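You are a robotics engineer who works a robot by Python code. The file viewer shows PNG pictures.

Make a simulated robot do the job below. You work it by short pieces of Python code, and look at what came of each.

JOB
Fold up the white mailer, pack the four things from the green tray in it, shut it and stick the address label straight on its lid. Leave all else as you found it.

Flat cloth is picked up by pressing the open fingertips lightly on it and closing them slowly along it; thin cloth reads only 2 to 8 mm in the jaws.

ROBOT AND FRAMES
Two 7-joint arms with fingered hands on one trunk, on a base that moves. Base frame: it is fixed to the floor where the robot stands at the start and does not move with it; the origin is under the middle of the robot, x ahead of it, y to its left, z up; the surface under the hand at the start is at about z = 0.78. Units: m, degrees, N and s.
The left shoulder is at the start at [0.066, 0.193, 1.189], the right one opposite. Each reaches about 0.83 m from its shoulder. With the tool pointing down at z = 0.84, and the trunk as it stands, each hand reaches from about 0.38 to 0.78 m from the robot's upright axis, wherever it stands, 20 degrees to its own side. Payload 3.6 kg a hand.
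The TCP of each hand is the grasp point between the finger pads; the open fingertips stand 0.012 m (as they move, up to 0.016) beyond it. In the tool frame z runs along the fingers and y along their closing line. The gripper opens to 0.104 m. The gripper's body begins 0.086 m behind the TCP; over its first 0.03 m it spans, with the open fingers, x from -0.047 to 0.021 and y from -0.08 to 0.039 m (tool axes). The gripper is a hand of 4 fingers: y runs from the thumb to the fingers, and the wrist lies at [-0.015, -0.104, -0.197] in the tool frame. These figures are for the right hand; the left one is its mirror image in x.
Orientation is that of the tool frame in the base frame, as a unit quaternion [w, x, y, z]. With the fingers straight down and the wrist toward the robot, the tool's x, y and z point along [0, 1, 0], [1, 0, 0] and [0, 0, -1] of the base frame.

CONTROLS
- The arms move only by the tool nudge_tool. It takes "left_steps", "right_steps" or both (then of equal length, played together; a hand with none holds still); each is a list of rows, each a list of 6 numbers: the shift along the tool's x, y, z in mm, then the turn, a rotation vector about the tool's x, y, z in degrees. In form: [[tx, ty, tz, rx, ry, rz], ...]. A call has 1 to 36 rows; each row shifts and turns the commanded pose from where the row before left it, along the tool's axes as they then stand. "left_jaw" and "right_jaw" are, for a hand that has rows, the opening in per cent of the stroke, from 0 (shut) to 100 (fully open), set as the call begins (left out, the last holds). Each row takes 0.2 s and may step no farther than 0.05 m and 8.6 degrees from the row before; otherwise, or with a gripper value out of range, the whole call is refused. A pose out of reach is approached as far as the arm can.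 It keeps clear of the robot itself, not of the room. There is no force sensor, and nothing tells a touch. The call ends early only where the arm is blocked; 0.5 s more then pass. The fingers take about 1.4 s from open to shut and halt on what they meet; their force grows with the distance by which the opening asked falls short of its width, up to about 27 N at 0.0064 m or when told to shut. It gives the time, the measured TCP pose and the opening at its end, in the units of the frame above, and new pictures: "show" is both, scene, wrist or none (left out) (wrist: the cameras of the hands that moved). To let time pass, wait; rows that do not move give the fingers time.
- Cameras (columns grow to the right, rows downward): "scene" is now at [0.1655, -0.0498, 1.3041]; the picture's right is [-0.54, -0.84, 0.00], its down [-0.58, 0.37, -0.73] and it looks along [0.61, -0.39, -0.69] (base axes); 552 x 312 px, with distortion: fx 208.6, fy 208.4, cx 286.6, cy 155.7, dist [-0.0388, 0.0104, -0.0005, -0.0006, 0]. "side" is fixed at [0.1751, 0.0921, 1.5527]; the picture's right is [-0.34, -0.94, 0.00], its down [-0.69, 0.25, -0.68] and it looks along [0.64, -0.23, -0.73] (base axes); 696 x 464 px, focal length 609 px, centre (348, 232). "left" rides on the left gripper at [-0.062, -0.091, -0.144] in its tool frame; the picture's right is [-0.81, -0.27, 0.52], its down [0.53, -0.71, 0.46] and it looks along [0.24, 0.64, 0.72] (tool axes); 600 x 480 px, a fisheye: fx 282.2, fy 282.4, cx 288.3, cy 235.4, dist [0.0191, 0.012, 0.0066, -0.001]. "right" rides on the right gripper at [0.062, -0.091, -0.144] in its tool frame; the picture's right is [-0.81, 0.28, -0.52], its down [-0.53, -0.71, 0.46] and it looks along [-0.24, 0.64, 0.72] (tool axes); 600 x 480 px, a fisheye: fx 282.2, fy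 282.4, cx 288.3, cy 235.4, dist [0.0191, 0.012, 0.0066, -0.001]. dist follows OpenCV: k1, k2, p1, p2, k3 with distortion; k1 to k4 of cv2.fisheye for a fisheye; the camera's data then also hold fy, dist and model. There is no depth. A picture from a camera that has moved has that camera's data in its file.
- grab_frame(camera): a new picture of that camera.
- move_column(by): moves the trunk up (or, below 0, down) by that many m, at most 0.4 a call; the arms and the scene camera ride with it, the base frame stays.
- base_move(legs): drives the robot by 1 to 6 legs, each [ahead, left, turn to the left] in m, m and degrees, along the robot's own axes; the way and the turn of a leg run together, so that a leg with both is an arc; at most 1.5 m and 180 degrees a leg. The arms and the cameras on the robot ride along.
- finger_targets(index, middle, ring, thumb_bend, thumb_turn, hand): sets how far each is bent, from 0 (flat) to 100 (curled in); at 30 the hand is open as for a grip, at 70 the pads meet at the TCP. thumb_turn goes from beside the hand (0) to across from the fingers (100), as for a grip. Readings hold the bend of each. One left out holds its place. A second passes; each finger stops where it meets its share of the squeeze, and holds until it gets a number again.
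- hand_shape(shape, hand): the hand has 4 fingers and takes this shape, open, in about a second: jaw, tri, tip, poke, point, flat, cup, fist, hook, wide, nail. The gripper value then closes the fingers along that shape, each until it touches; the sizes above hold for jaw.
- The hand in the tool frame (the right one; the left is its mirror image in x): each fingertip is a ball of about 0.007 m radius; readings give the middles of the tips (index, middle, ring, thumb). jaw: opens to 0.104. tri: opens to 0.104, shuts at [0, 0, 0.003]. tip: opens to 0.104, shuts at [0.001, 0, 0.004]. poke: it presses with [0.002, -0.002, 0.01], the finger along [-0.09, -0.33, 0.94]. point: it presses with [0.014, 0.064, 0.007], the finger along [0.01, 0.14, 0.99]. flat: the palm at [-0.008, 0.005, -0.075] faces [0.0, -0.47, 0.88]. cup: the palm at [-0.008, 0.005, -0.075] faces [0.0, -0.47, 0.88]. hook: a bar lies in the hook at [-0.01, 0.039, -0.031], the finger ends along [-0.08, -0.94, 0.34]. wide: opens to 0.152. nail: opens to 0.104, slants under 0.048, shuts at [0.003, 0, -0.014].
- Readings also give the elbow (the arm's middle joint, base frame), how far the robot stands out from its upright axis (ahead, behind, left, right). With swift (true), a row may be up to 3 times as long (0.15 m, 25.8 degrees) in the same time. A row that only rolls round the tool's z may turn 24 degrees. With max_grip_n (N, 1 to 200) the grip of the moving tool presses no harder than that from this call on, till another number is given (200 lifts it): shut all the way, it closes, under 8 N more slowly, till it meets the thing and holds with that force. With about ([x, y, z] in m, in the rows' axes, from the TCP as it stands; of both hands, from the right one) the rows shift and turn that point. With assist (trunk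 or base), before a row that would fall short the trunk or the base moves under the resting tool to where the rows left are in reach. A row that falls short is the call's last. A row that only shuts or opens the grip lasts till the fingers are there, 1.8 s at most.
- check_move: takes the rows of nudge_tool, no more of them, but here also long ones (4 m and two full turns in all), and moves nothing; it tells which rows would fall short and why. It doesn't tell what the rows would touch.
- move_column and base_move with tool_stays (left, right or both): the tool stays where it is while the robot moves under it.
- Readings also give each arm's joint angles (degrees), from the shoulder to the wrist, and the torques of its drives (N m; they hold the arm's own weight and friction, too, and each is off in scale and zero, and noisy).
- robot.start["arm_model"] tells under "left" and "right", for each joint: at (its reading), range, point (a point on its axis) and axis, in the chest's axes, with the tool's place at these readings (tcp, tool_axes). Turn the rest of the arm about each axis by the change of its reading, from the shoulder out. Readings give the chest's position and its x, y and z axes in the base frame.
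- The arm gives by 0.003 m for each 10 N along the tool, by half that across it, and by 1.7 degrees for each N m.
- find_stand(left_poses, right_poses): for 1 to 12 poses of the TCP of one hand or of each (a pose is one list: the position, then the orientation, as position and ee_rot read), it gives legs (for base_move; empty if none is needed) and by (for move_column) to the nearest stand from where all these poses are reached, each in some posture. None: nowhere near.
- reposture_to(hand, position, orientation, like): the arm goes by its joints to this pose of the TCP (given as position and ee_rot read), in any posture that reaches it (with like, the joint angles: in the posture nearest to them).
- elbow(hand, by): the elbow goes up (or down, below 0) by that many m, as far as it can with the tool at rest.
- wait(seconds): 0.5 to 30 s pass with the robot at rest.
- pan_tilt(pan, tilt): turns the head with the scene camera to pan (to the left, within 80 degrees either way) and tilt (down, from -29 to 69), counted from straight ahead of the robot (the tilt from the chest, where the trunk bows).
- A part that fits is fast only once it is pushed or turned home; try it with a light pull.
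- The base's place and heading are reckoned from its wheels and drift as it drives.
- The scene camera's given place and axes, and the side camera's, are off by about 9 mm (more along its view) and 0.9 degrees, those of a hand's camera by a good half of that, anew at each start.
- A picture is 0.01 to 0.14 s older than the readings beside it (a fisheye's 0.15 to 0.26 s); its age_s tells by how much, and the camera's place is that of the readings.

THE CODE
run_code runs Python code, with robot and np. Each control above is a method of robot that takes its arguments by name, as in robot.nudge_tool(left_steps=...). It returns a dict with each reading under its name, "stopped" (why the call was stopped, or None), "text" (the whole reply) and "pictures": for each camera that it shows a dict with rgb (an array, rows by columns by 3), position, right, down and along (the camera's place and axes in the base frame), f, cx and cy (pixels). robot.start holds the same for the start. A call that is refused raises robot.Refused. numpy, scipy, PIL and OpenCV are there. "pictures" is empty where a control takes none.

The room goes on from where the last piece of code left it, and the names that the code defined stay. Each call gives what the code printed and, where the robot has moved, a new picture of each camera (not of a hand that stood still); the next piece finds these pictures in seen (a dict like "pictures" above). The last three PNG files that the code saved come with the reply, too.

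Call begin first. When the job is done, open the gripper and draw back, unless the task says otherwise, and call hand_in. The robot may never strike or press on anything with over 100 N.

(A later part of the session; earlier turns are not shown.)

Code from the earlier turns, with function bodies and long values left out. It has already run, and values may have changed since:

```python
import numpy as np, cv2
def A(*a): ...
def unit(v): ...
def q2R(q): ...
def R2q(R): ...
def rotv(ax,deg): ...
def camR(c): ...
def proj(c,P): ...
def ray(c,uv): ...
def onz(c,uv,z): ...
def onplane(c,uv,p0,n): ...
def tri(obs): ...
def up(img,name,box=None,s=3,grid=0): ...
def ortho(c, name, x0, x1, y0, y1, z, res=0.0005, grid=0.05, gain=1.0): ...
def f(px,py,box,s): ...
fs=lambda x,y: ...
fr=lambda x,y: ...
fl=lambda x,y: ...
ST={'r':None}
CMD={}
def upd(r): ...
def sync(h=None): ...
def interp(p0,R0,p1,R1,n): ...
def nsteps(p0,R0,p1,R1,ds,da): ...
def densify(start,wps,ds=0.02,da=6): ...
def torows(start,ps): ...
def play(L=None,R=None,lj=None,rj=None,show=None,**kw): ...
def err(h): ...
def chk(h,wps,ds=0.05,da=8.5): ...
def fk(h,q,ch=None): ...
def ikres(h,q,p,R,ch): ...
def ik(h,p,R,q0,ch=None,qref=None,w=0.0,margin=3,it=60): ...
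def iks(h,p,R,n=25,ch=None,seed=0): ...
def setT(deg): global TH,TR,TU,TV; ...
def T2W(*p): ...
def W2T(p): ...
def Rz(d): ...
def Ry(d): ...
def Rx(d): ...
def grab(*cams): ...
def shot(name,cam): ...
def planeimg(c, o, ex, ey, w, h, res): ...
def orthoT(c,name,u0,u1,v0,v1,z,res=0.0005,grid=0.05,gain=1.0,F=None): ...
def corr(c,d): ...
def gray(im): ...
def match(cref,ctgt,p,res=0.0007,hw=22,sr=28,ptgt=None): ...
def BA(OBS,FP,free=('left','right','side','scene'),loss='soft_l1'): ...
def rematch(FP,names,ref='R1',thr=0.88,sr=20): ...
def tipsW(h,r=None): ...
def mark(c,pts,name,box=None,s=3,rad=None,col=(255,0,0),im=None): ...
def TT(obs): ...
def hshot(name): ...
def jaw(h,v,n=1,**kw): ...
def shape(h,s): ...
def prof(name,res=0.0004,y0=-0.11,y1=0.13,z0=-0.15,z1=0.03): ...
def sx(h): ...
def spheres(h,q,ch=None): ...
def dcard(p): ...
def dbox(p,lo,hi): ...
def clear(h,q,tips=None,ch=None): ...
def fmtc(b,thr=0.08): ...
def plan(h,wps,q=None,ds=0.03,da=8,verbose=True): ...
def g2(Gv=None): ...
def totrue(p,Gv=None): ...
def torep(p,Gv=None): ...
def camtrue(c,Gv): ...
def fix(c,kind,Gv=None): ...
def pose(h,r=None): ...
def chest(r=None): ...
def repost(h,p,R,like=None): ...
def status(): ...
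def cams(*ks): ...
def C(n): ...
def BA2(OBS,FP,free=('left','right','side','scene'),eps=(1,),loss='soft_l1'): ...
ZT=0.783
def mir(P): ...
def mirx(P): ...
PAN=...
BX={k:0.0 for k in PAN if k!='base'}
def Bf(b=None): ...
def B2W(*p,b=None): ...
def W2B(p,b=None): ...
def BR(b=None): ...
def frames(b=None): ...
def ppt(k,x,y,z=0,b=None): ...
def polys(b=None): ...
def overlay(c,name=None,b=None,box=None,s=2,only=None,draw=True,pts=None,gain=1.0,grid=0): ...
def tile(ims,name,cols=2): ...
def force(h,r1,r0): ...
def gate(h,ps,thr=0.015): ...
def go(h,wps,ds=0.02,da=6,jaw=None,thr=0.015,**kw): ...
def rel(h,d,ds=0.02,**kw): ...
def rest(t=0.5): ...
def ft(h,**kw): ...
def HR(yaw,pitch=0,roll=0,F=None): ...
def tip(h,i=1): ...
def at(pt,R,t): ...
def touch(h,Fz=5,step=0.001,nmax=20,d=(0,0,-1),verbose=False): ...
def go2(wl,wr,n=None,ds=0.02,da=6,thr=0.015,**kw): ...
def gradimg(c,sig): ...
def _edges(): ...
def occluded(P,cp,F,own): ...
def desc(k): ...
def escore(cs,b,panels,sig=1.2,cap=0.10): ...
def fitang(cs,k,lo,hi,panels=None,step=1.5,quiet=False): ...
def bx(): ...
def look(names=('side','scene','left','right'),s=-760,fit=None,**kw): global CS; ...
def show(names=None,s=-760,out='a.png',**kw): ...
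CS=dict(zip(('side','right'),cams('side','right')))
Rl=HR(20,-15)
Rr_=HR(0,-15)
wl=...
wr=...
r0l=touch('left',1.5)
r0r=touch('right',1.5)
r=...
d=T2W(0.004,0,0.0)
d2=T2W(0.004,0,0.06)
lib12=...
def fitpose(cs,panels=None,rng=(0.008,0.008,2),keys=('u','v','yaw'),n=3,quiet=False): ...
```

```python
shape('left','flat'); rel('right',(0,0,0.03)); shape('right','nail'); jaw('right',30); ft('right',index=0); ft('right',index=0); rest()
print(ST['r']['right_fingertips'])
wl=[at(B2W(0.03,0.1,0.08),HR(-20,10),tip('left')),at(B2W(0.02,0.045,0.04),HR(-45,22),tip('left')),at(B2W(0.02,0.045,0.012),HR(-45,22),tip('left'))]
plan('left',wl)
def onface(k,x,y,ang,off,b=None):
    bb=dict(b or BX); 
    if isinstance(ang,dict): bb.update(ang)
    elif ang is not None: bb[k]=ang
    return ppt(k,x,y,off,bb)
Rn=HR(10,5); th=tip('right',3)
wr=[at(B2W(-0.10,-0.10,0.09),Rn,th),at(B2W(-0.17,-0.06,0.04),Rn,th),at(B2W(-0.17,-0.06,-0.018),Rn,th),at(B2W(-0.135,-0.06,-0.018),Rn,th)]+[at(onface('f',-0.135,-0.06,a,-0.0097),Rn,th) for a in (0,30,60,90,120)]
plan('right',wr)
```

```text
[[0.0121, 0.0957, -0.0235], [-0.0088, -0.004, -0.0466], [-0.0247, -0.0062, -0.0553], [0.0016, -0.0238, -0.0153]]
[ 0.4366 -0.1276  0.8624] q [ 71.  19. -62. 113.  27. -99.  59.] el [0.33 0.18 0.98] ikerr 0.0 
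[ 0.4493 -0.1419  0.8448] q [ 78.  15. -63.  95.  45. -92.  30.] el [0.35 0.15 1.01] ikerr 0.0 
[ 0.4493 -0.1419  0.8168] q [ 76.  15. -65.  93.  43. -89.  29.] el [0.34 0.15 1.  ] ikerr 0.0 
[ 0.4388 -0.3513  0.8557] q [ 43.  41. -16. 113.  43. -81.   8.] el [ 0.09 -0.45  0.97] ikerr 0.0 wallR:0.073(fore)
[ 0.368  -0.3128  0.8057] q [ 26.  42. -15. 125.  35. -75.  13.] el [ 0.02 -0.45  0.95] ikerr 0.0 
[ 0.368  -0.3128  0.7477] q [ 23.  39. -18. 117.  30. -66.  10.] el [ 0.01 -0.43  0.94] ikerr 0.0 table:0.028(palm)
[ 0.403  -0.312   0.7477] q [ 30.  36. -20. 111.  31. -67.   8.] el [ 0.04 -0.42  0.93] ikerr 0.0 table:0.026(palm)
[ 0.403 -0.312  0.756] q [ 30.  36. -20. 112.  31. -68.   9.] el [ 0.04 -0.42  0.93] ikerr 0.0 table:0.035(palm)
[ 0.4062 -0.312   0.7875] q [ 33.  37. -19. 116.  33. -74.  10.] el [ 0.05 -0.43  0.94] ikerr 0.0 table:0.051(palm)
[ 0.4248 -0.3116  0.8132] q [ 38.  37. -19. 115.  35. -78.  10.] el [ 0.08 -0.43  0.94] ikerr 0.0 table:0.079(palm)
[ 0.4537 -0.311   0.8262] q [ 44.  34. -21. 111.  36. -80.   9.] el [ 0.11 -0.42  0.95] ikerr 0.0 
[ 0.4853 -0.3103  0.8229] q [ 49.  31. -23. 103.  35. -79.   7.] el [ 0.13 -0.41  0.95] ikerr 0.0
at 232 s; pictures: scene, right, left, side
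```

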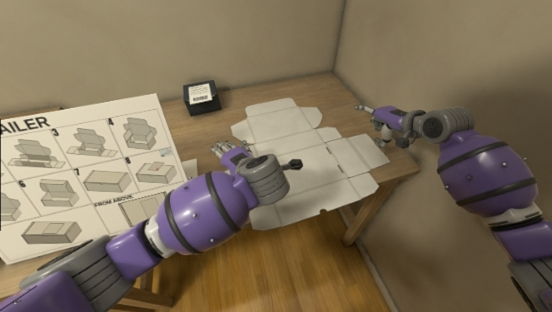

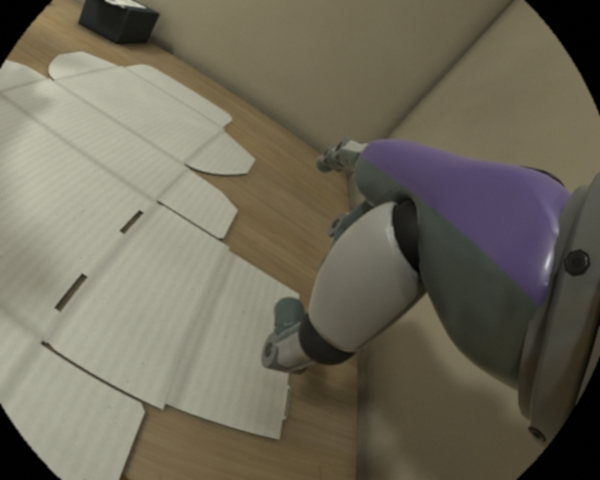

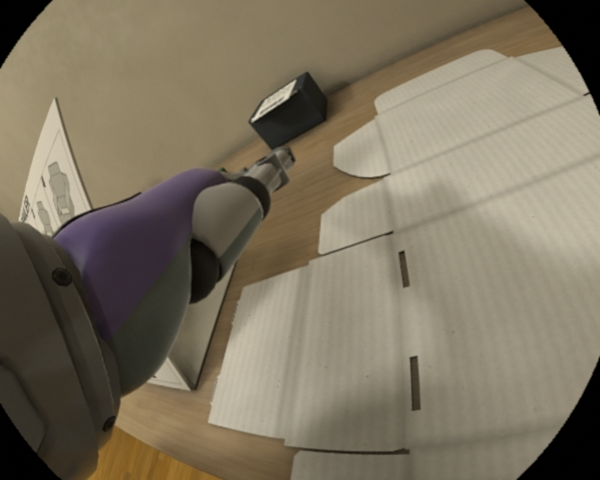

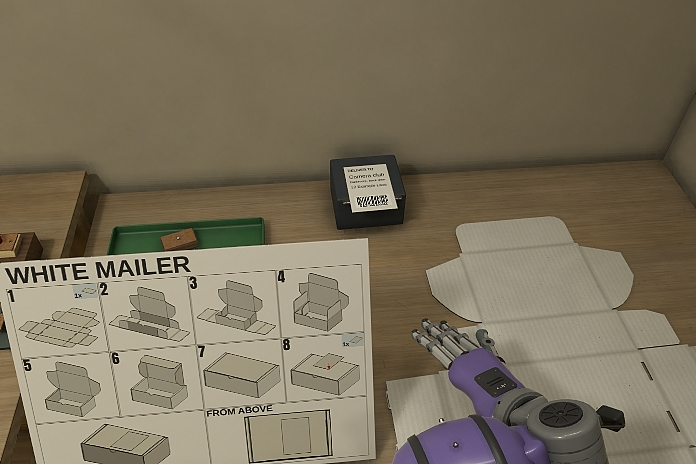

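```python
def thumbhook(h):
    shape(h,'nail'); jaw(h,30); ft(h,index=0,middle=0,ring=0); ft(h,index=0,middle=0,ring=0); rest(); print(h,ST['r'][h+'_fingertips'])
rel('left',(0,0,0.03)); shape('right','flat'); thumbhook('left')
wr=[at(B2W(0.03,-0.12,0.08),HR(15,15),tip('right')),at(B2W(0.025,-0.06,0.04),HR(25,22),tip('right')),at(B2W(0.025,-0.06,0.012),HR(25,22),tip('right'))]
plan('right',wr)
Rn=HR(-25,-20); th=tip('left',3); Yh=0.06
wl=[at(B2W(-0.10,0.10,0.08),Rn,th),at(B2W(-0.17,Yh+0.015,0.04),Rn,th),at(B2W(-0.17,Yh+0.015,-0.016),Rn,th),at(B2W(-0.138,Yh,-0.016),Rn,th)]+[at(onface('f',-0.137,Yh,a,-0.0097),Rn,th) for a in (0,30,60,90,120)]
plan('left',wl); print(chk('left',wl)['text'])
p,R=wl[3]; print(W2B(p+A(ST['r']['left_fingertips'])@R.T))
```

```text
left [[-0.0113, 0.0959, -0.0243], [0.0108, 0.0748, -0.0073], [0.0301, 0.0677, -0.0105], [-0.0015, -0.024, -0.0149]]
[ 0.4404 -0.3913  0.8714] q [ 55.  44. -20. 103.  53. -90.  -1.] el [ 0.13 -0.47  1.  ] ikerr 0.0 wallR:0.066(fore)
[ 0.4408 -0.3488  0.8445] q [ 60.  38. -29.  99.  51. -94.  -6.] el [ 0.16 -0.45  0.99] ikerr 0.0 
[ 0.4408 -0.3488  0.8165] q [ 57.  37. -30.  96.  49. -90.  -7.] el [ 0.15 -0.44  0.98] ikerr 0.0 
[ 0.4382 -0.1639  0.8572] q [ 69.  24. -80. 120.  -8. -83.  72.] el [0.31 0.2  0.97] ikerr 0.0 
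[ 0.3687 -0.1904  0.8172] q [ 62.  17. -88. 119. -20. -88.  77.] el [0.28 0.17 0.94] ikerr 0.0 
[ 0.3687 -0.1904  0.7612] q [ 59.  17. -91. 109. -24. -80.  82.] el [0.27 0.18 0.93] ikerr 0.0 table:0.053(palm)
[ 0.401  -0.2047  0.7612] q [ 61.  15. -89. 104. -21. -76.  82.] el [0.28 0.16 0.94] ikerr 0.0 table:0.040(palm)
[ 0.402  -0.2047  0.7675] q [ 62.  16. -88. 105. -20. -77.  81.] el [0.28 0.16 0.94] ikerr 0.0 table:0.046(palm)
[ 0.4056 -0.2046  0.8001] q [ 64.  16. -87. 110. -17. -81.  78.] el [0.29 0.16 0.95] ikerr 0.0 table:0.062(palm)
[ 0.4249 -0.2042  0.8265] q [ 67.  16. -84. 112. -12. -82.  75.] el [0.3  0.16 0.96] ikerr 0.0 
[ 0.4548 -0.2035  0.8397] q [ 70.  17. -81. 110.  -8. -79.  73.] el [0.32 0.17 0.97] ikerr 0.0 
[ 0.4874 -0.2028  0.8362] q [ 72.  17. -80. 105.  -5. -74.  72.] el [0.32 0.17 0.98] ikerr 0.0 
every row is in reach
left fingertips at the last pose, as now bent (base frame): [[0.485, -0.372, 0.89], [0.487, -0.346, 0.867], [0.492, -0.326, 0.868], [0.403, -0.298, 0.841]]
[[-0.0429  0.0049  0.0338]
 [-0.0463  0.0308  0.0106]
 [-0.0452  0.0516  0.0112]
 [-0.138   0.06   -0.016 ]]
at 239 s; pictures: scene, right, left, side
```

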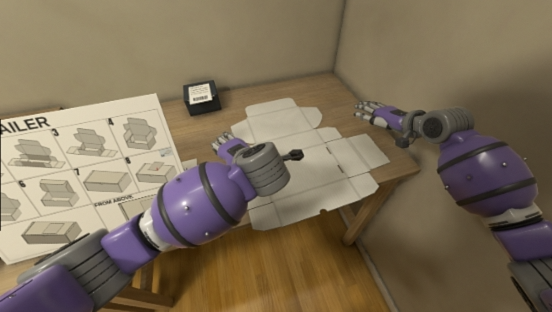

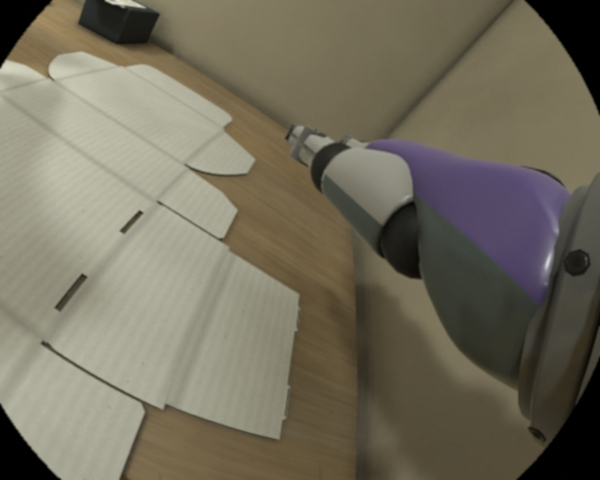

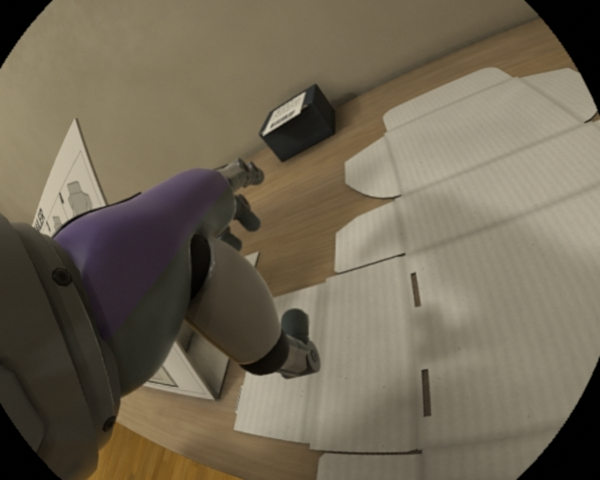

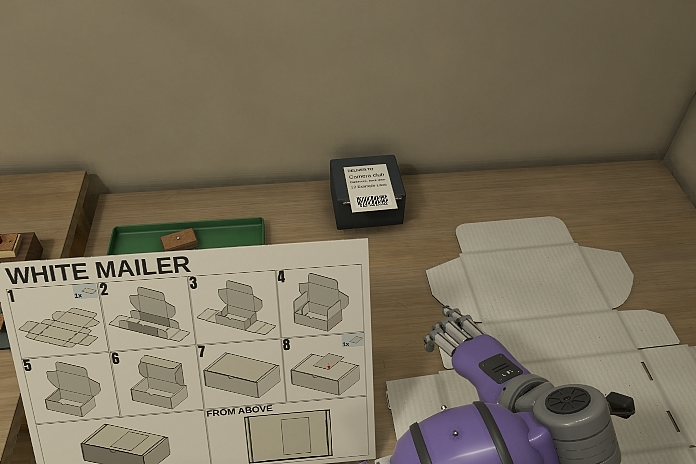

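```python
def fset(h,tol=3,**kw):
    names={'index':0,'middle':1,'ring':2,'thumb_bend':3,'thumb_turn':4}; prev=None
    for i in range(5):
        r=ft(h,**kw); t=A(r[h+'_fingertips'])
        if all(abs(r[h+'_bend'][names[k]]-v)<=tol for k,v in kw.items()): break
        if prev is not None and np.abs(t-prev).max()<0.002: break
        prev=t
    print(h,r[h+'_bend'],(t*1000).round().astype(int).tolist())
def thumbhook(h):
    shape(h,'nail'); jaw(h,30); fset(h,index=0,middle=0,ring=0)
fset('left',index=0,middle=0,ring=0)
wr=[at(B2W(0.03,-0.12,0.08),HR(15,15),tip('right')),at(B2W(0.025,-0.06,0.04),HR(25,22),tip('right')),at(B2W(0.025,-0.06,0.012),HR(25,22),tip('right'))]
go('right',wr); r0r=touch('right',6)
Rn=HR(-25,-20); th=tip('left',3); Yh=0.07
wl=[at(B2W(-0.10,0.10,0.08),Rn,th),at(B2W(-0.17,Yh+0.015,0.04),Rn,th),at(B2W(-0.17,Yh+0.015,-0.016),Rn,th),at(B2W(-0.138,Yh,-0.016),Rn,th)]
go('left',wl[:2]); go('left',wl[2:],ds=0.01); r0l=rest(); status(); print(W2B(tipsW('left')))
look(('left','right'),pts=tipsW('left'))
```

```text
left [1.0, 0.0, 0.0, 42.0, 100.0] [[-11, 96, -24], [11, 107, -19], [33, 98, -24], [-2, -24, -15]]
right touch n 13 lag 4.8 F [2.2 0.8 7.4] tipz [12.8  6.7 11.8 47.9]
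left T [ 0.3989 -0.1967  0.7604] q [ 61  17 -89 106 -21 -77  82] el [0.278 0.168 0.939] err [-1.9 -2.  -0.8] [0.1 0.2 0.1] w 0.1051 table:0.042(palm)
right T [ 0.4421 -0.3471  0.8071] q [ 56  37 -29  96  48 -87  -8] el [ 0.15  -0.44   0.979] err [1.3 1.7 4.6] [ 0.5 -1.6 -0.1] w 0.096 table:0.078(palm)
[[-0.0446  0.013   0.0327]
 [-0.0244  0.0282  0.0314]
 [-0.0248  0.0509  0.0325]
 [-0.1392  0.0666 -0.0162]]
at 259 s; pictures: scene, right, left, side, a.png
```

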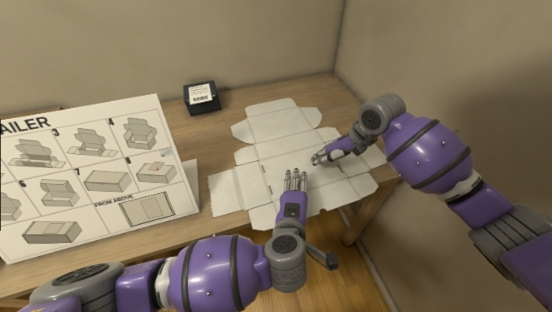

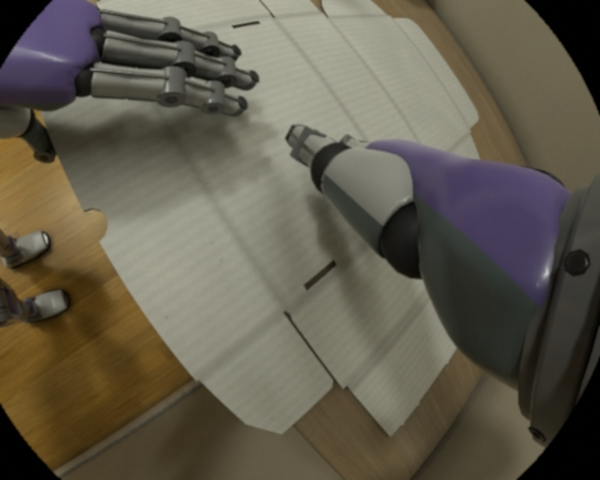

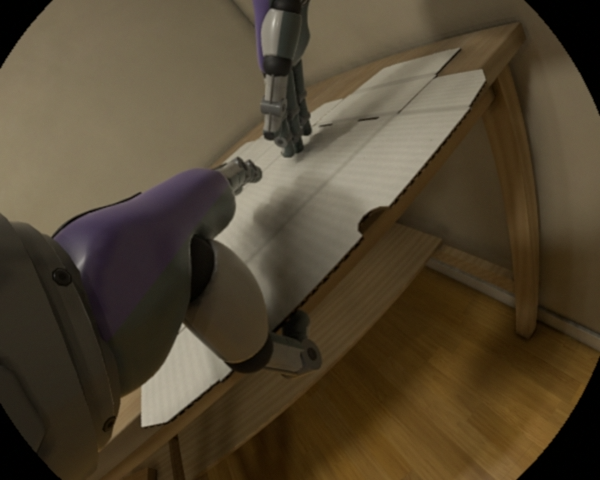

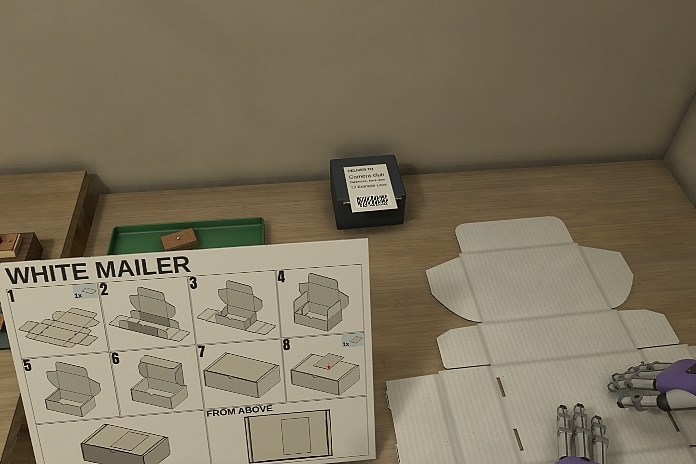

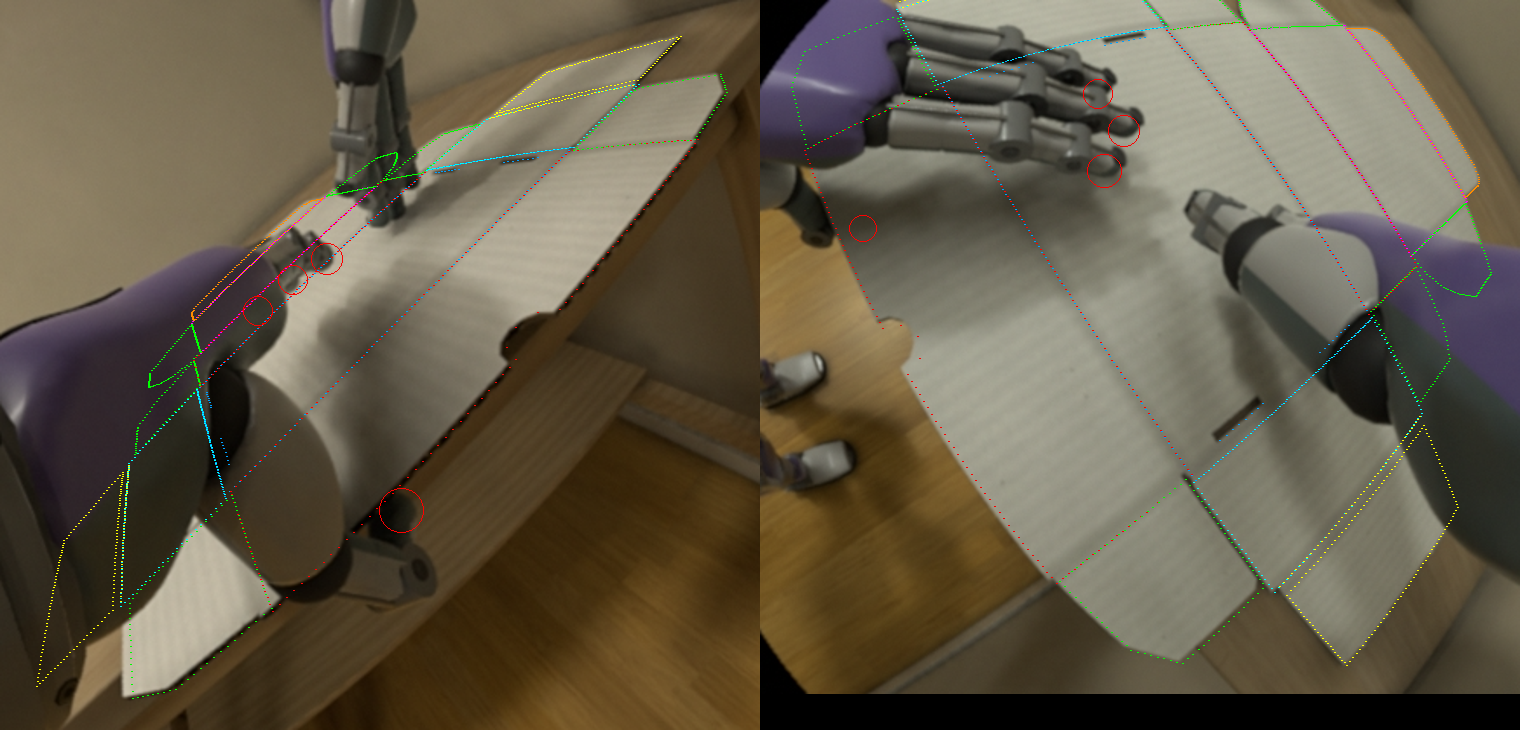

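```python
for a in (0,5,10,20,30,40,50):
    r=go('left',[at(onface('f',-0.136,Yh,a,-0.0097),Rn,th)],ds=0.005)
    print(a,force('left',r,r0l).round(1),(W2B(tipsW('left'))[3]*1000).round(1))
BX['f']=50; rest()
look(('left','right','side','scene'),fit=lambda cs:fitang(cs,'f',0,80))
```

```text
0 [-0.1 -0.5 -0.9] [-139.2   69.5  -11. ]
5 [ 0.3 -0.1 -1.6] [-137.5   67.7   -6.7]
10 [ 2.  -1.2 -3.2] [-138.7   68.8   -0.9]
20 [ 2.3 -2.1 -4.6] [-136.2   69.5    8.9]
30 [ 0.   0.5 -3.1] [-134.4   69.4   19.1]
40 [-1.4  0.6 -3.1] [-131.3   69.7   31.2]
50 [-3.   1.8 -2.7] [-127.5   70.7   39.9]
f 38.0 peaks [(39, 267), (78, 188), (22, 177)] median 158
at 266 s; pictures: scene, right, left, side, a.png
```

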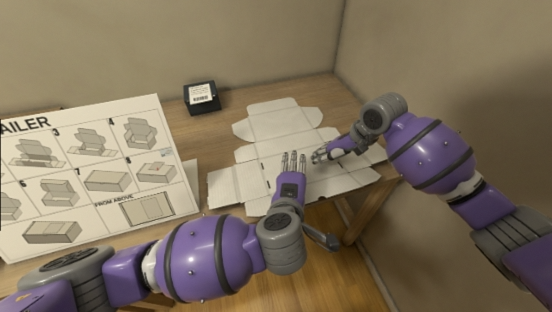

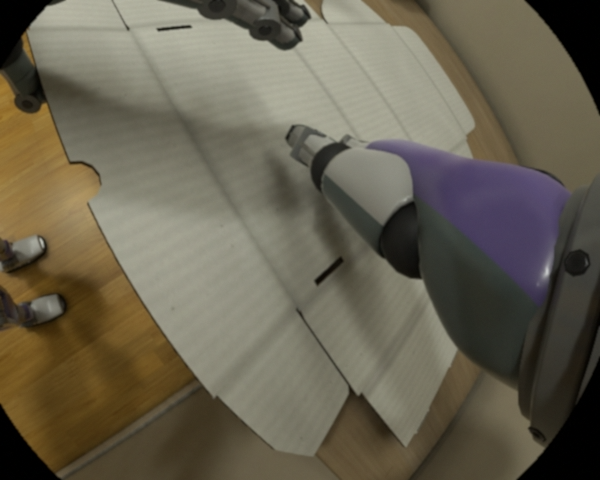

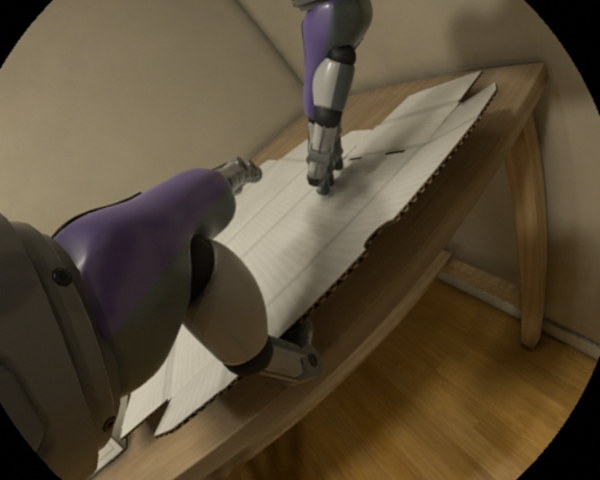

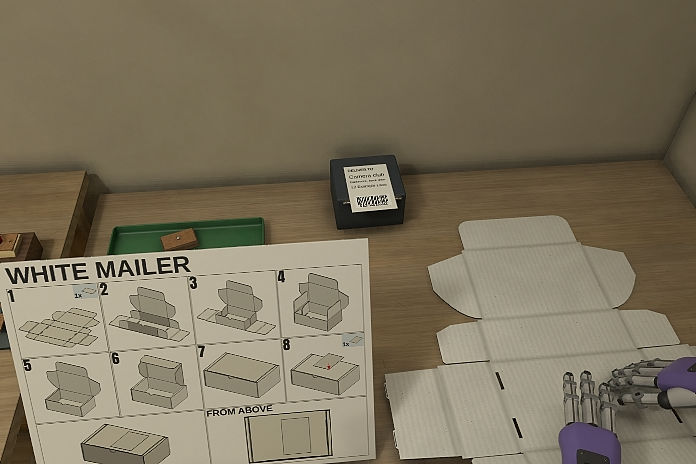

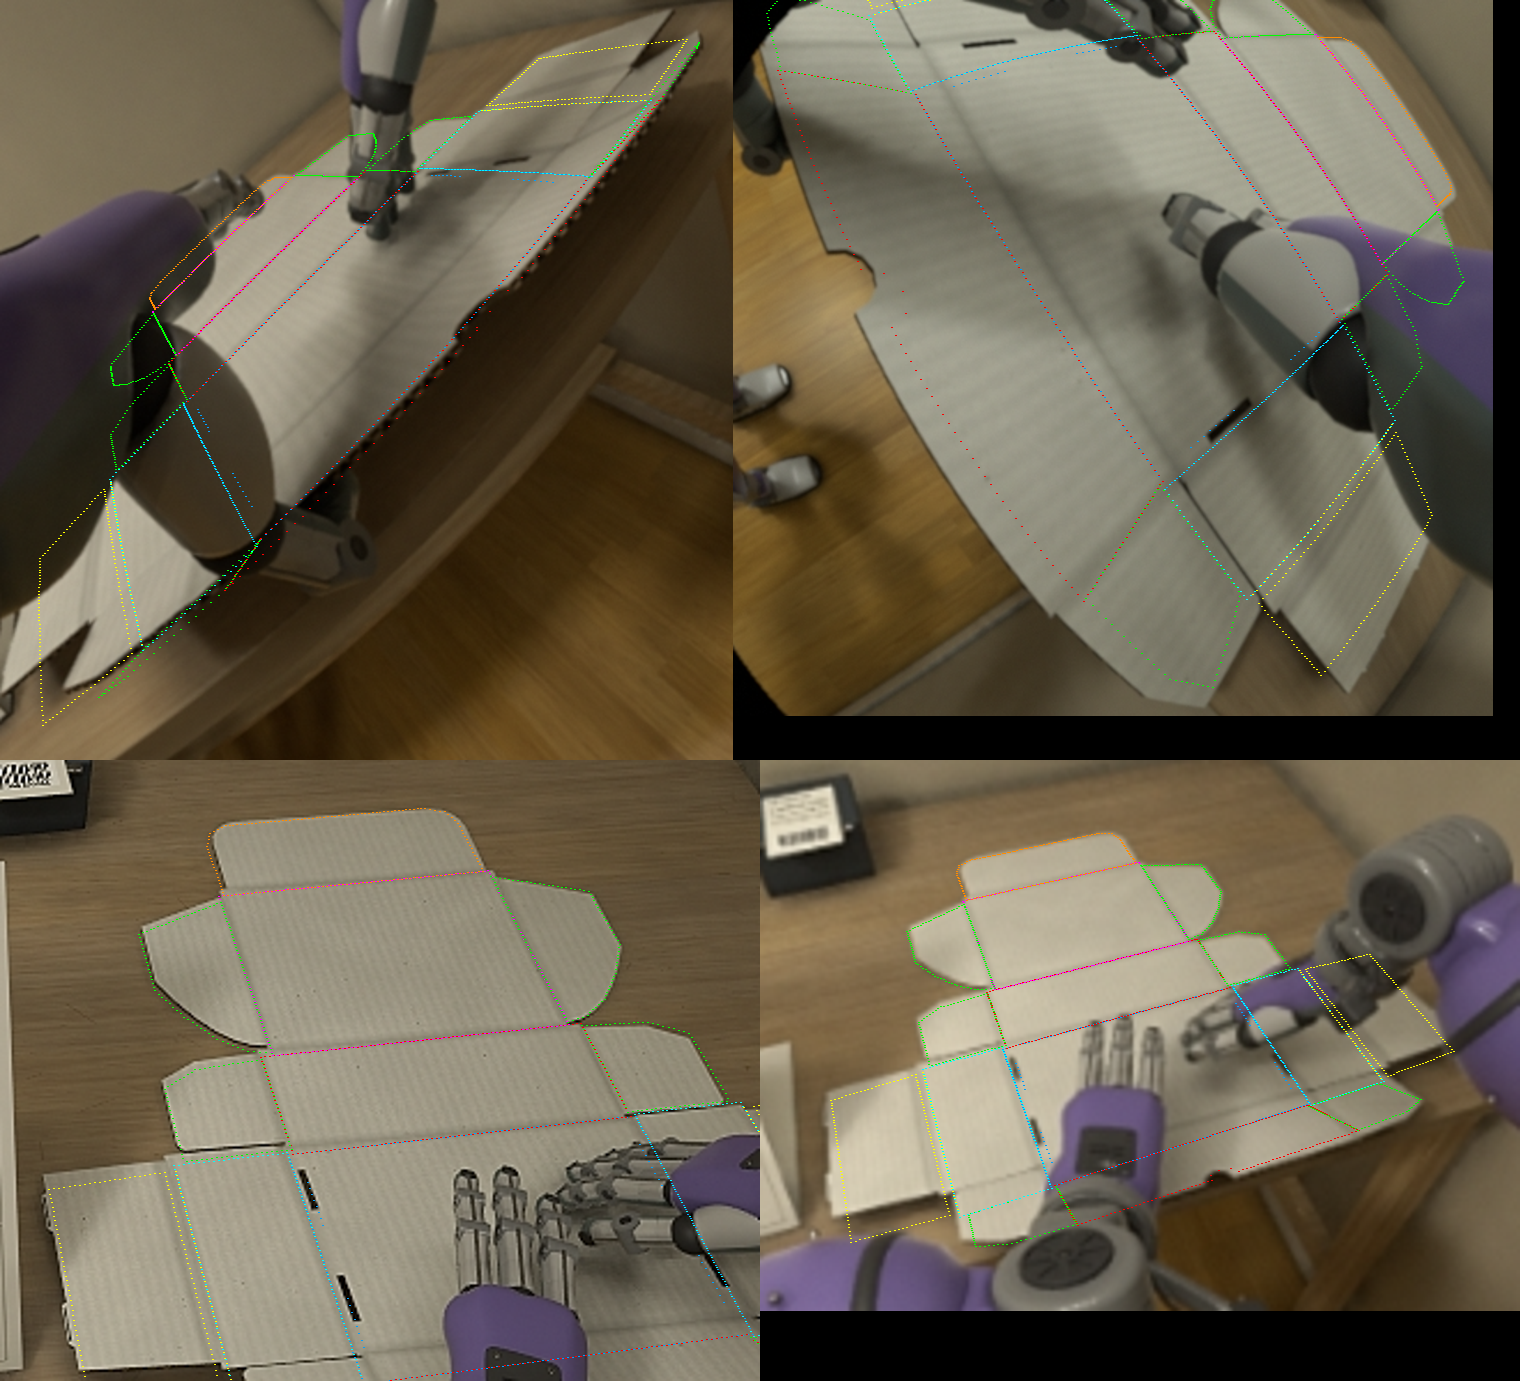

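```python
print(force('right',ST['r'],r0r),tipsW('right')[:,2]-ZT)
go('left',[at(onface('f',-0.136,Yh,a,-0.0097),Rn,th) for a in (40,30,20,10,0)]+[at(B2W(-0.138,Yh,-0.014),Rn,th)],ds=0.006)
rel('right',(0,0,0.04)); shape('right','point'); rest(1.0); print(ST['r']['right_fingertips'])
BX['f']=5
def ff(cs):
    fitpose(cs,panels=['base','b','lid','sl','il','sr','ir','wl','wr','ebl','ebr','flap']); fitang(cs,'f',-5,40)
look(('left','right','side','scene'),fit=ff)
for yaw in (45,60,75):
    plan('right',[at(B2W(-0.05,-0.05,0.01),HR(yaw,0),tip('right',0))])
```

```text
[ 6.8478  3.5077 13.1174] [0.0177 0.0104 0.0171 0.0519]
[[0.0138, 0.0634, 0.0005], [-0.0085, -0.0067, -0.0571], [-0.0257, -0.0102, -0.0617], [0.0184, 0.0303, -0.0268]]
pose {'u': 0.5093, 'v': -0.2493, 'yaw': 1.0172}
f 3.5 peaks [(2, 349), (-4, 325), (26, 232)] median 234
[ 0.4261 -0.3553  0.7935] q [ 41.  45. -18.  98.  70. -68. -40.] el [ 0.08 -0.47  0.98] ikerr 0.0 table:0.073(palm)
[ 0.4415 -0.3623  0.7935] q [ 50.  42. -21.  87.  77. -76. -59.] el [ 0.11 -0.46  0.98] ikerr 0.0 wallR:0.075(fore) table:0.073(palm)
[ 0.4583 -0.365   0.7935] q [ 60.  38. -26.  74.  81. -85. -77.] el [ 0.16 -0.45  0.99] ikerr 0.0 wallR:0.076(fore) table:0.073(palm)
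at 272 s; pictures: scene, right, left, side, a.png
```

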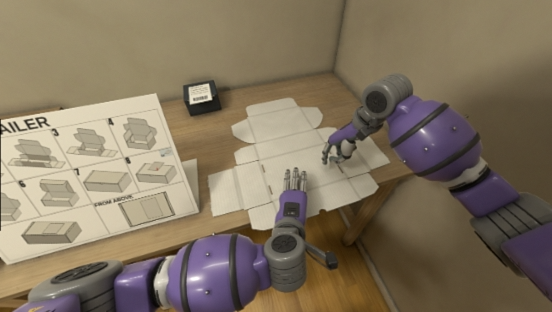

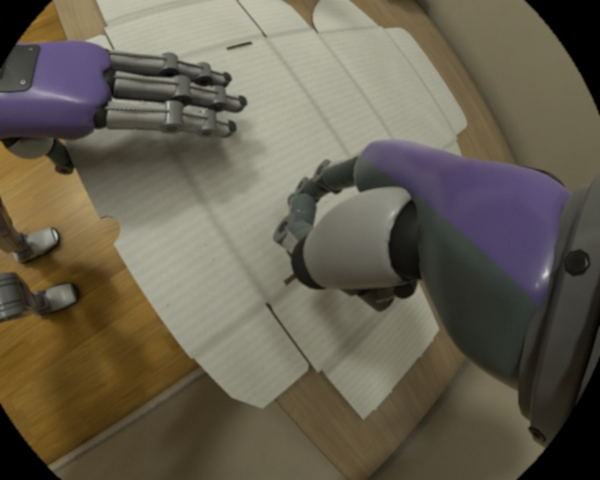

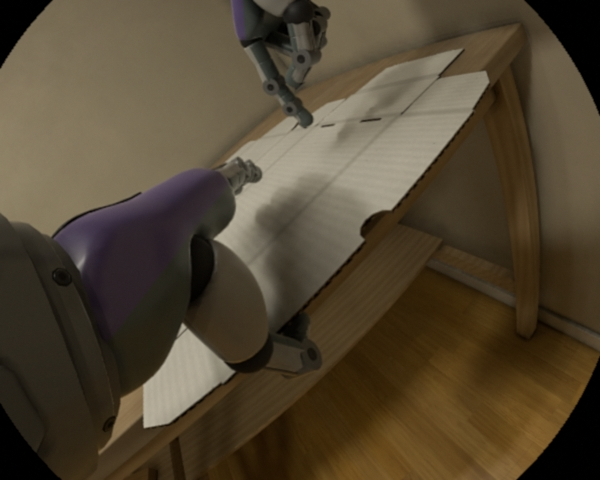

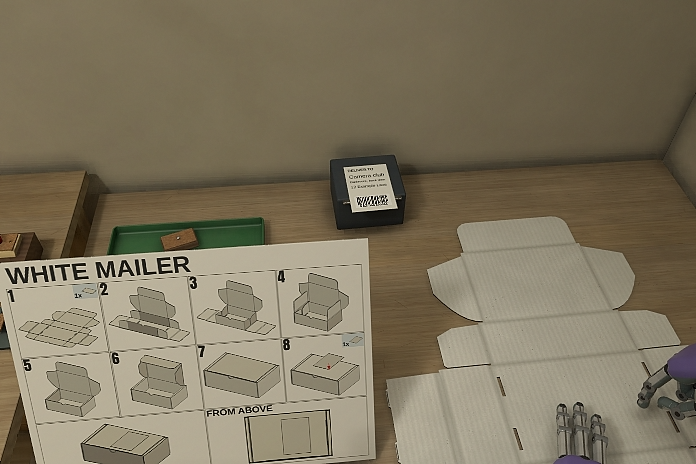

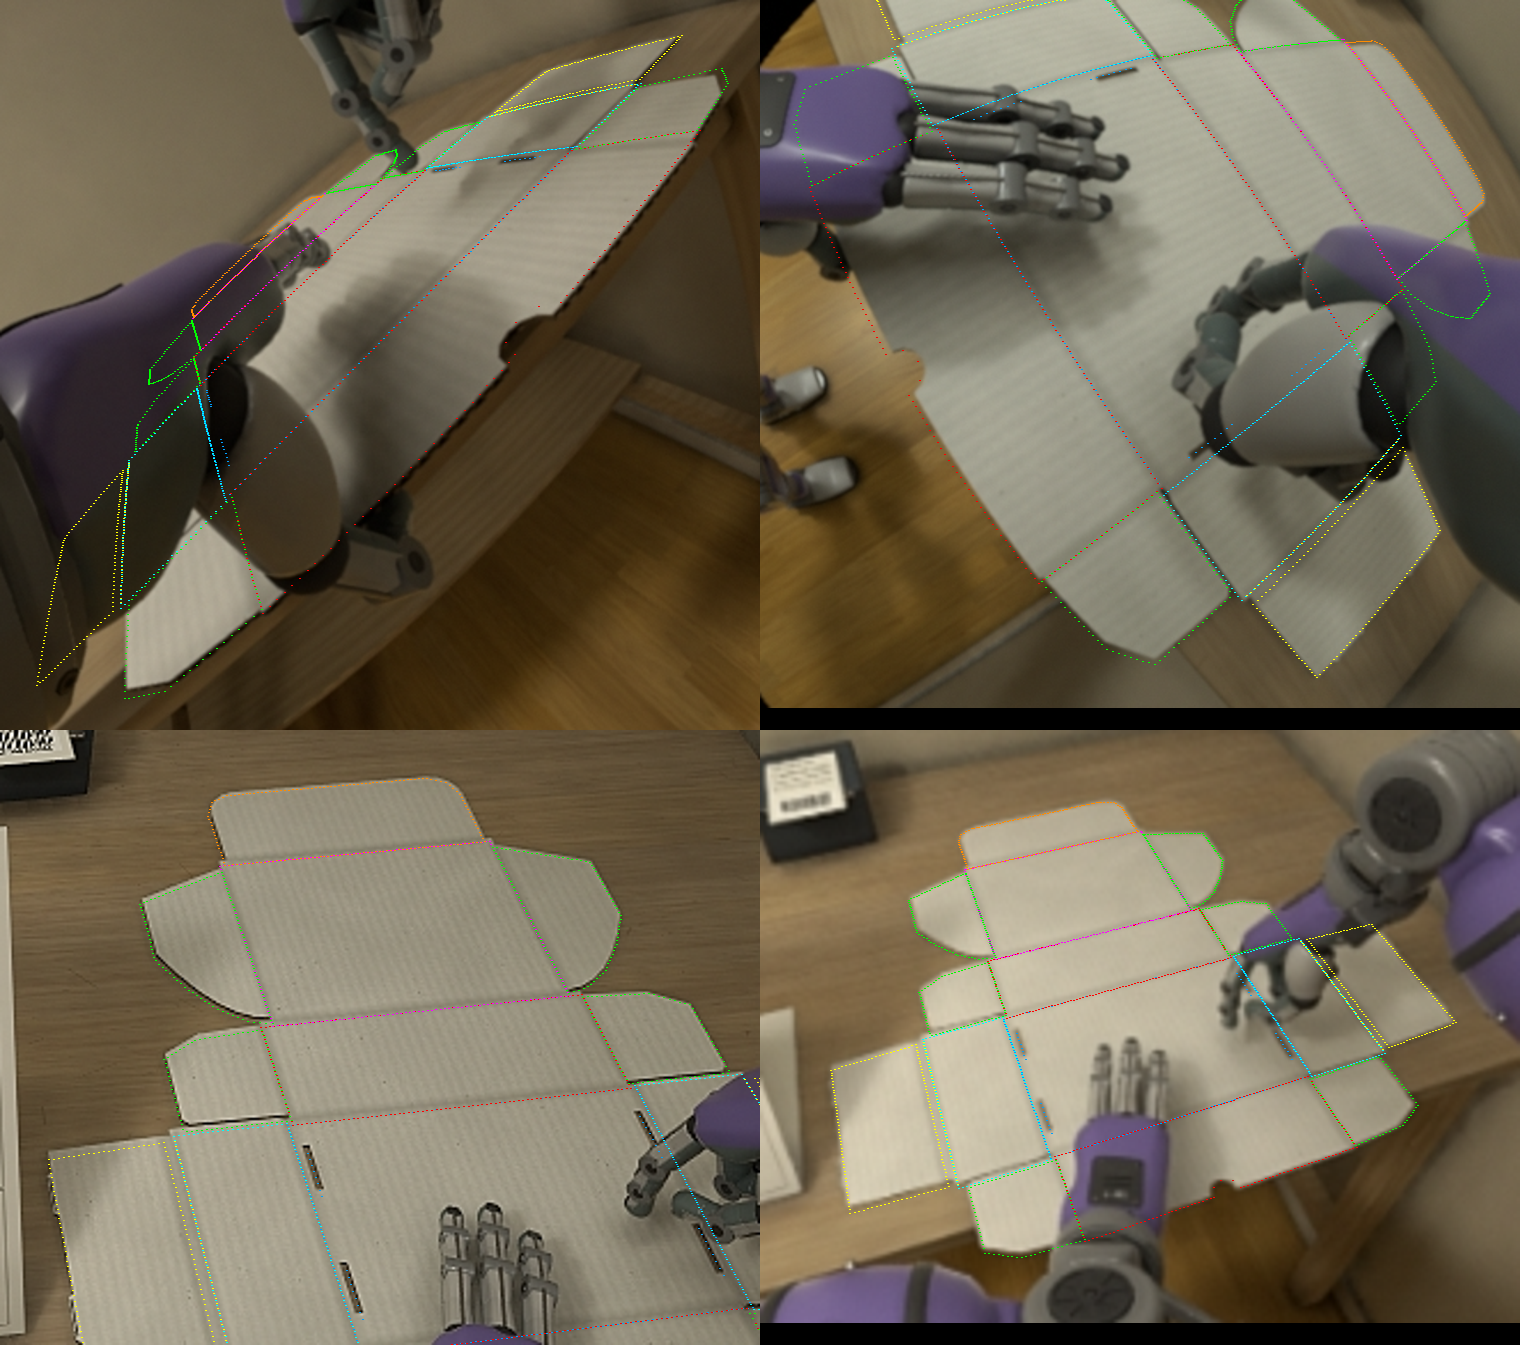

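```python
Rp=HR(70,3)
go('right',[at(B2W(-0.02,-0.05,0.045),HR(50,5),tip('right',0)),at(B2W(-0.05,-0.035,0.03),Rp,tip('right',0)),at(B2W(-0.05,-0.035,0.012),Rp,tip('right',0))]); status()
r0r=touch('right',9)
r0l=rest()
for a in (0,10,20,30,45,60,75):
    r=go('left',[at(onface('f',-0.136,Yh,a,-0.0097),Rn,th)],ds=0.005)
    print(a,force('left',r,r0l).round(1),(W2B(tipsW('left'))[3]*1000).round(1),'pin',force('right',r,r0r).round(1),(W2B(tipsW('right'))[0]*1000).round(1))
BX['f']=75; rest()
look(('left','right','side','scene'),fit=lambda cs:fitang(cs,'f',30,100))
```

```text
left T [ 0.3991 -0.1952  0.7643] q [ 62  17 -90 106 -20 -78  82] el [0.284 0.169 0.939] err [-1.8 -0.5  1.1] [0.2 0.2 0.3] w 0.1052 table:0.043(palm)
right T [ 0.4507 -0.3474  0.799 ] q [ 56  39 -26  83  76 -83 -65] el [ 0.144 -0.449  0.987] err [-1.7  2.   0.2] [-0.1  0.1  0.4] w 0.0 table:0.078(palm)
right touch n 11 lag 2.7 F [-2.1 -0.1 10.2] tipz [ 3.9 64.2 68.9 32.5]
0 [-0.5  0.2  0.4] [-135.6   68.3   -9.9] pin [-0.9  1.5  8.8] [-50.4 -35.    5.9]
10 [-0.4  0.3 -1.1] [-137.2   68.4    0.1] pin [-0.9  0.8  8.9] [-49.9 -33.6   5.9]
20 [-0.4 -0.2 -3.4] [-136.6   70.    10.1] pin [-0.7  1.2  9.4] [-49.9 -33.4   6.3]
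30 [-1.1  1.  -2.9] [-135.2   69.2   19.2] pin [-0.8  2.  11.5] [-50.1 -31.8   7.5]
45 [-3.4  2.5 -1.9] [-128.3   70.9   35.1] pin [-0.8  3.1 12.5] [-50.4 -33.4   6.4]
60 [-3.4  0.6 -2.7] [-116.9   70.9   46.1] pin [ 0.8  4.4 11.9] [-49.3 -32.    6.6]
75 [-5.6  3.1 -0.1] [-103.8   71.2   54.1] pin [2.6 3.8 9.5] [-50.6 -35.8   3.8]
f 64.0 peaks [(64, 435), (48, 406), (81, 306)] median 306
at 289 s; pictures: scene, right, left, side, a.png
```

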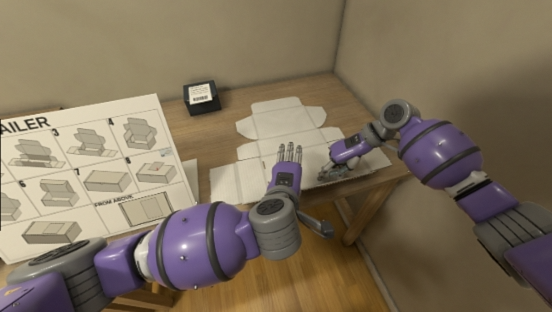

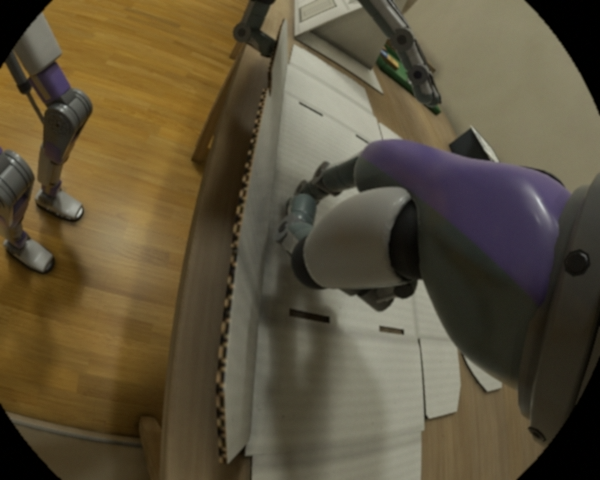

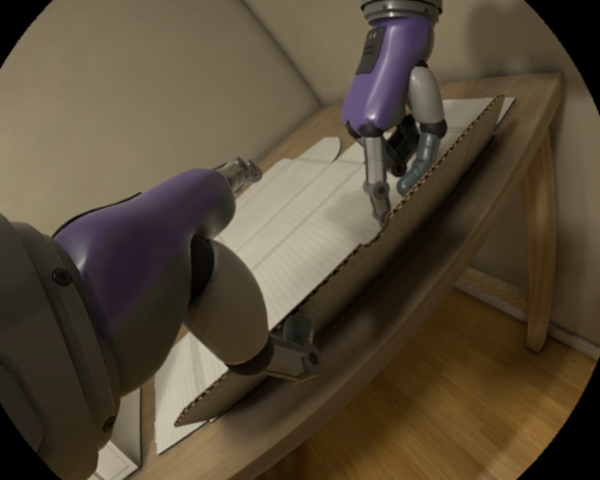

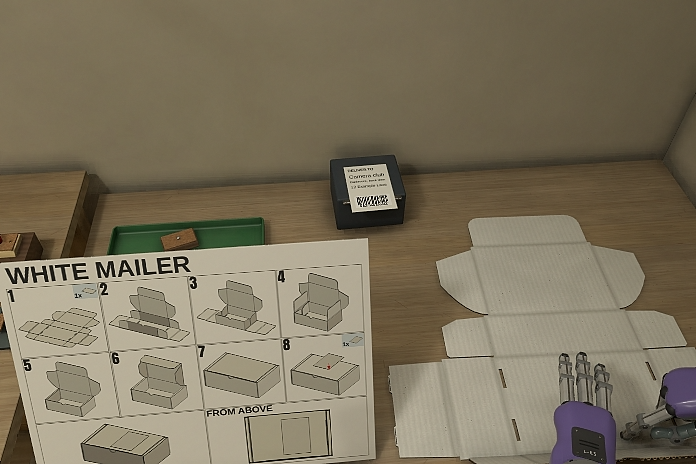

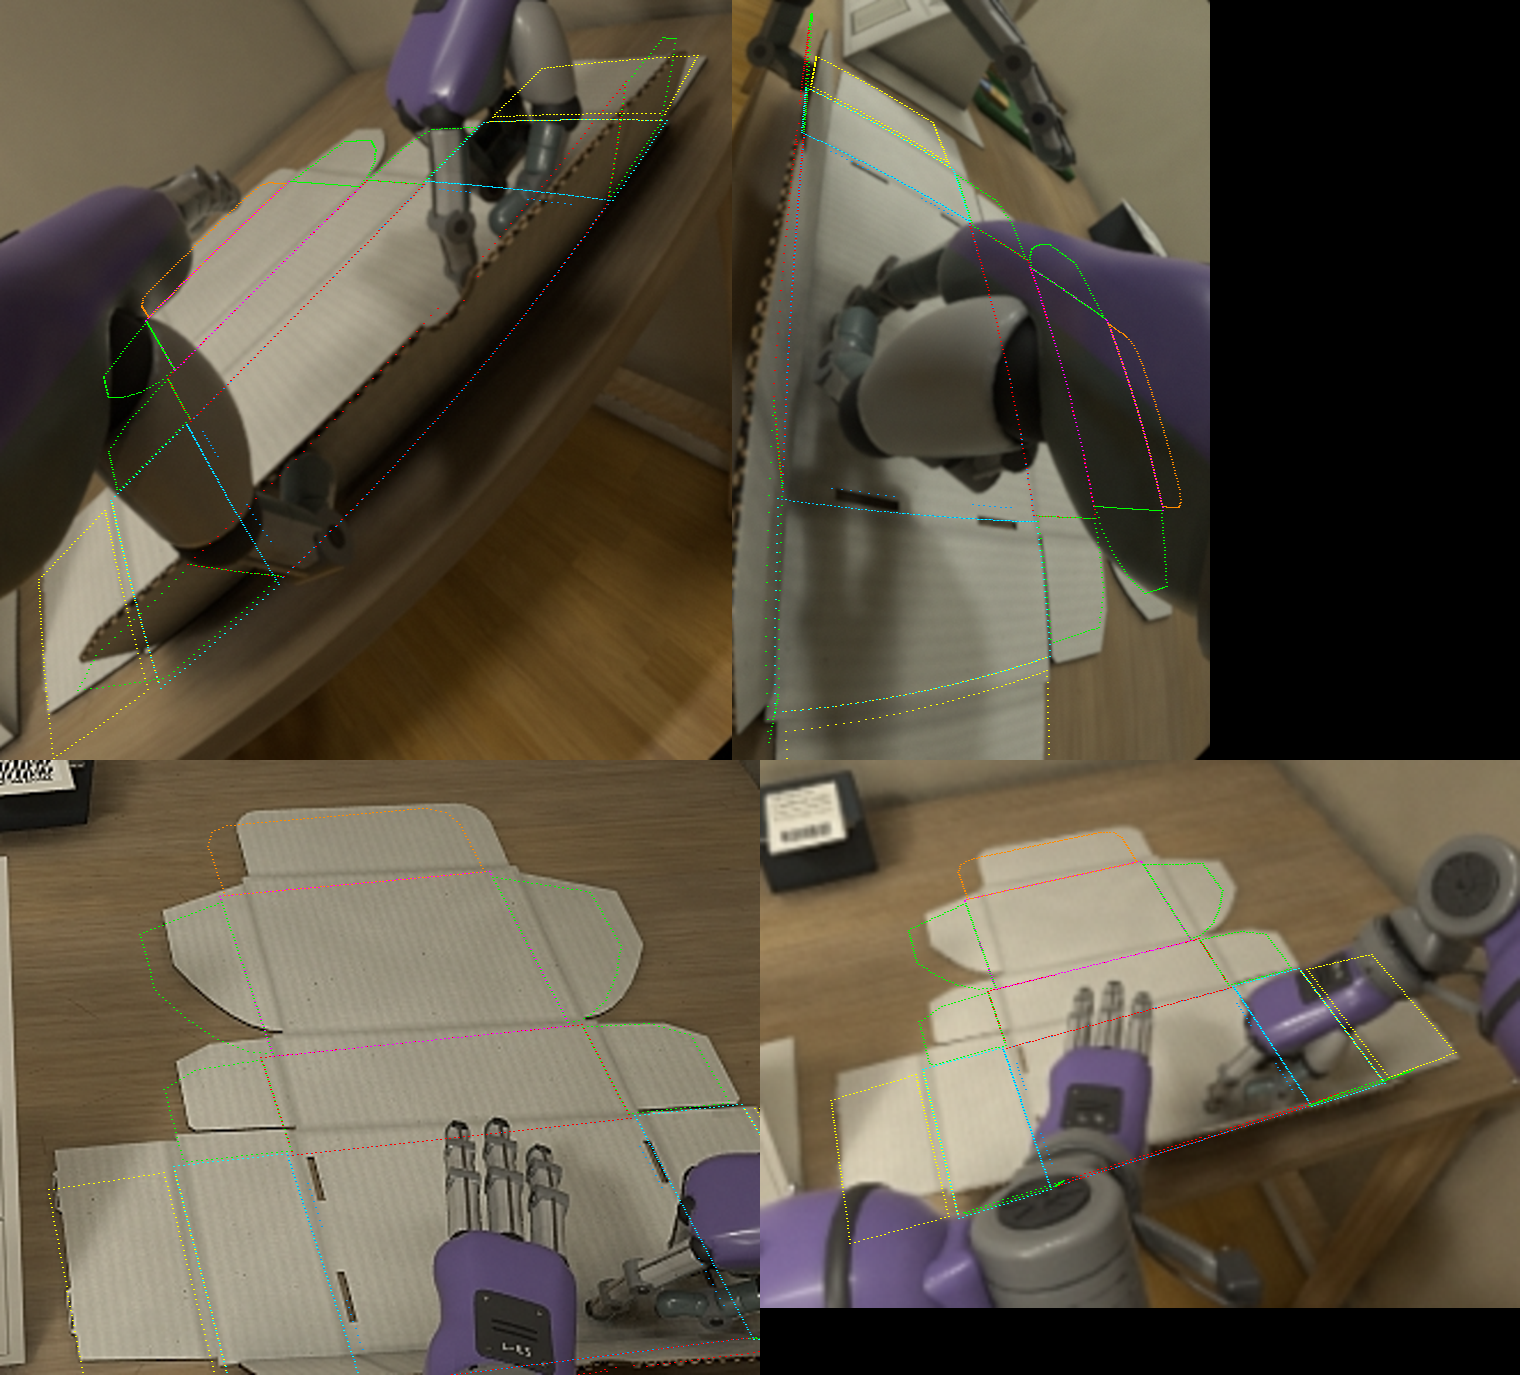

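```python
FLATP=['base','b','lid','sl','il','sr','ir','wl','wr','ebl','ebr','flap']
BX['yaw']-=3.5; BX['u']+=0.005; BX['v']-=0.003
cs=list(CS.values()); fitpose([CS['side'],CS['scene'],CS['right']],panels=FLATP); fitang(cs,'f',30,100); show(('left','right'),out='b.png')
print(W2B(tipsW('left'))[3], force('left',ST['r'],r0l))
for a in (50,40,30,20):
    r=go('left',[at(onface('f',-0.137,Yh,a,-0.0097),Rn,th)],ds=0.005)
    print(a,force('left',r,r0l).round(1),(W2B(tipsW('left'))[3]*1000).round(1))
rest()
look(('left','right'),fit=lambda cs:fitang(cs,'f',0,80))
```

```text
pose {'u': 0.5216, 'v': -0.2501, 'yaw': -2.6928}
f 57.0 peaks [(57, 573), (45, 455), (96, 270)] median 337
[-0.1206  0.0643  0.0543] [-4.1334  2.1555 -1.6063]
50 [-5.8  2.5  3. ] [-123.9   72.2   41.8]
40 [-3.9  1.9  3.2] [-128.5   68.6   33.7]
30 [-1.8  0.6  1.2] [-133.7   69.    25.1]
20 [-1.8  0.8  1.6] [-136.9   68.8   15.2]
f 33.5 peaks [(33, 260), (16, 124), (69, 123)] median 116
at 294 s; pictures: scene, right, left, side, b.png, a.png
```

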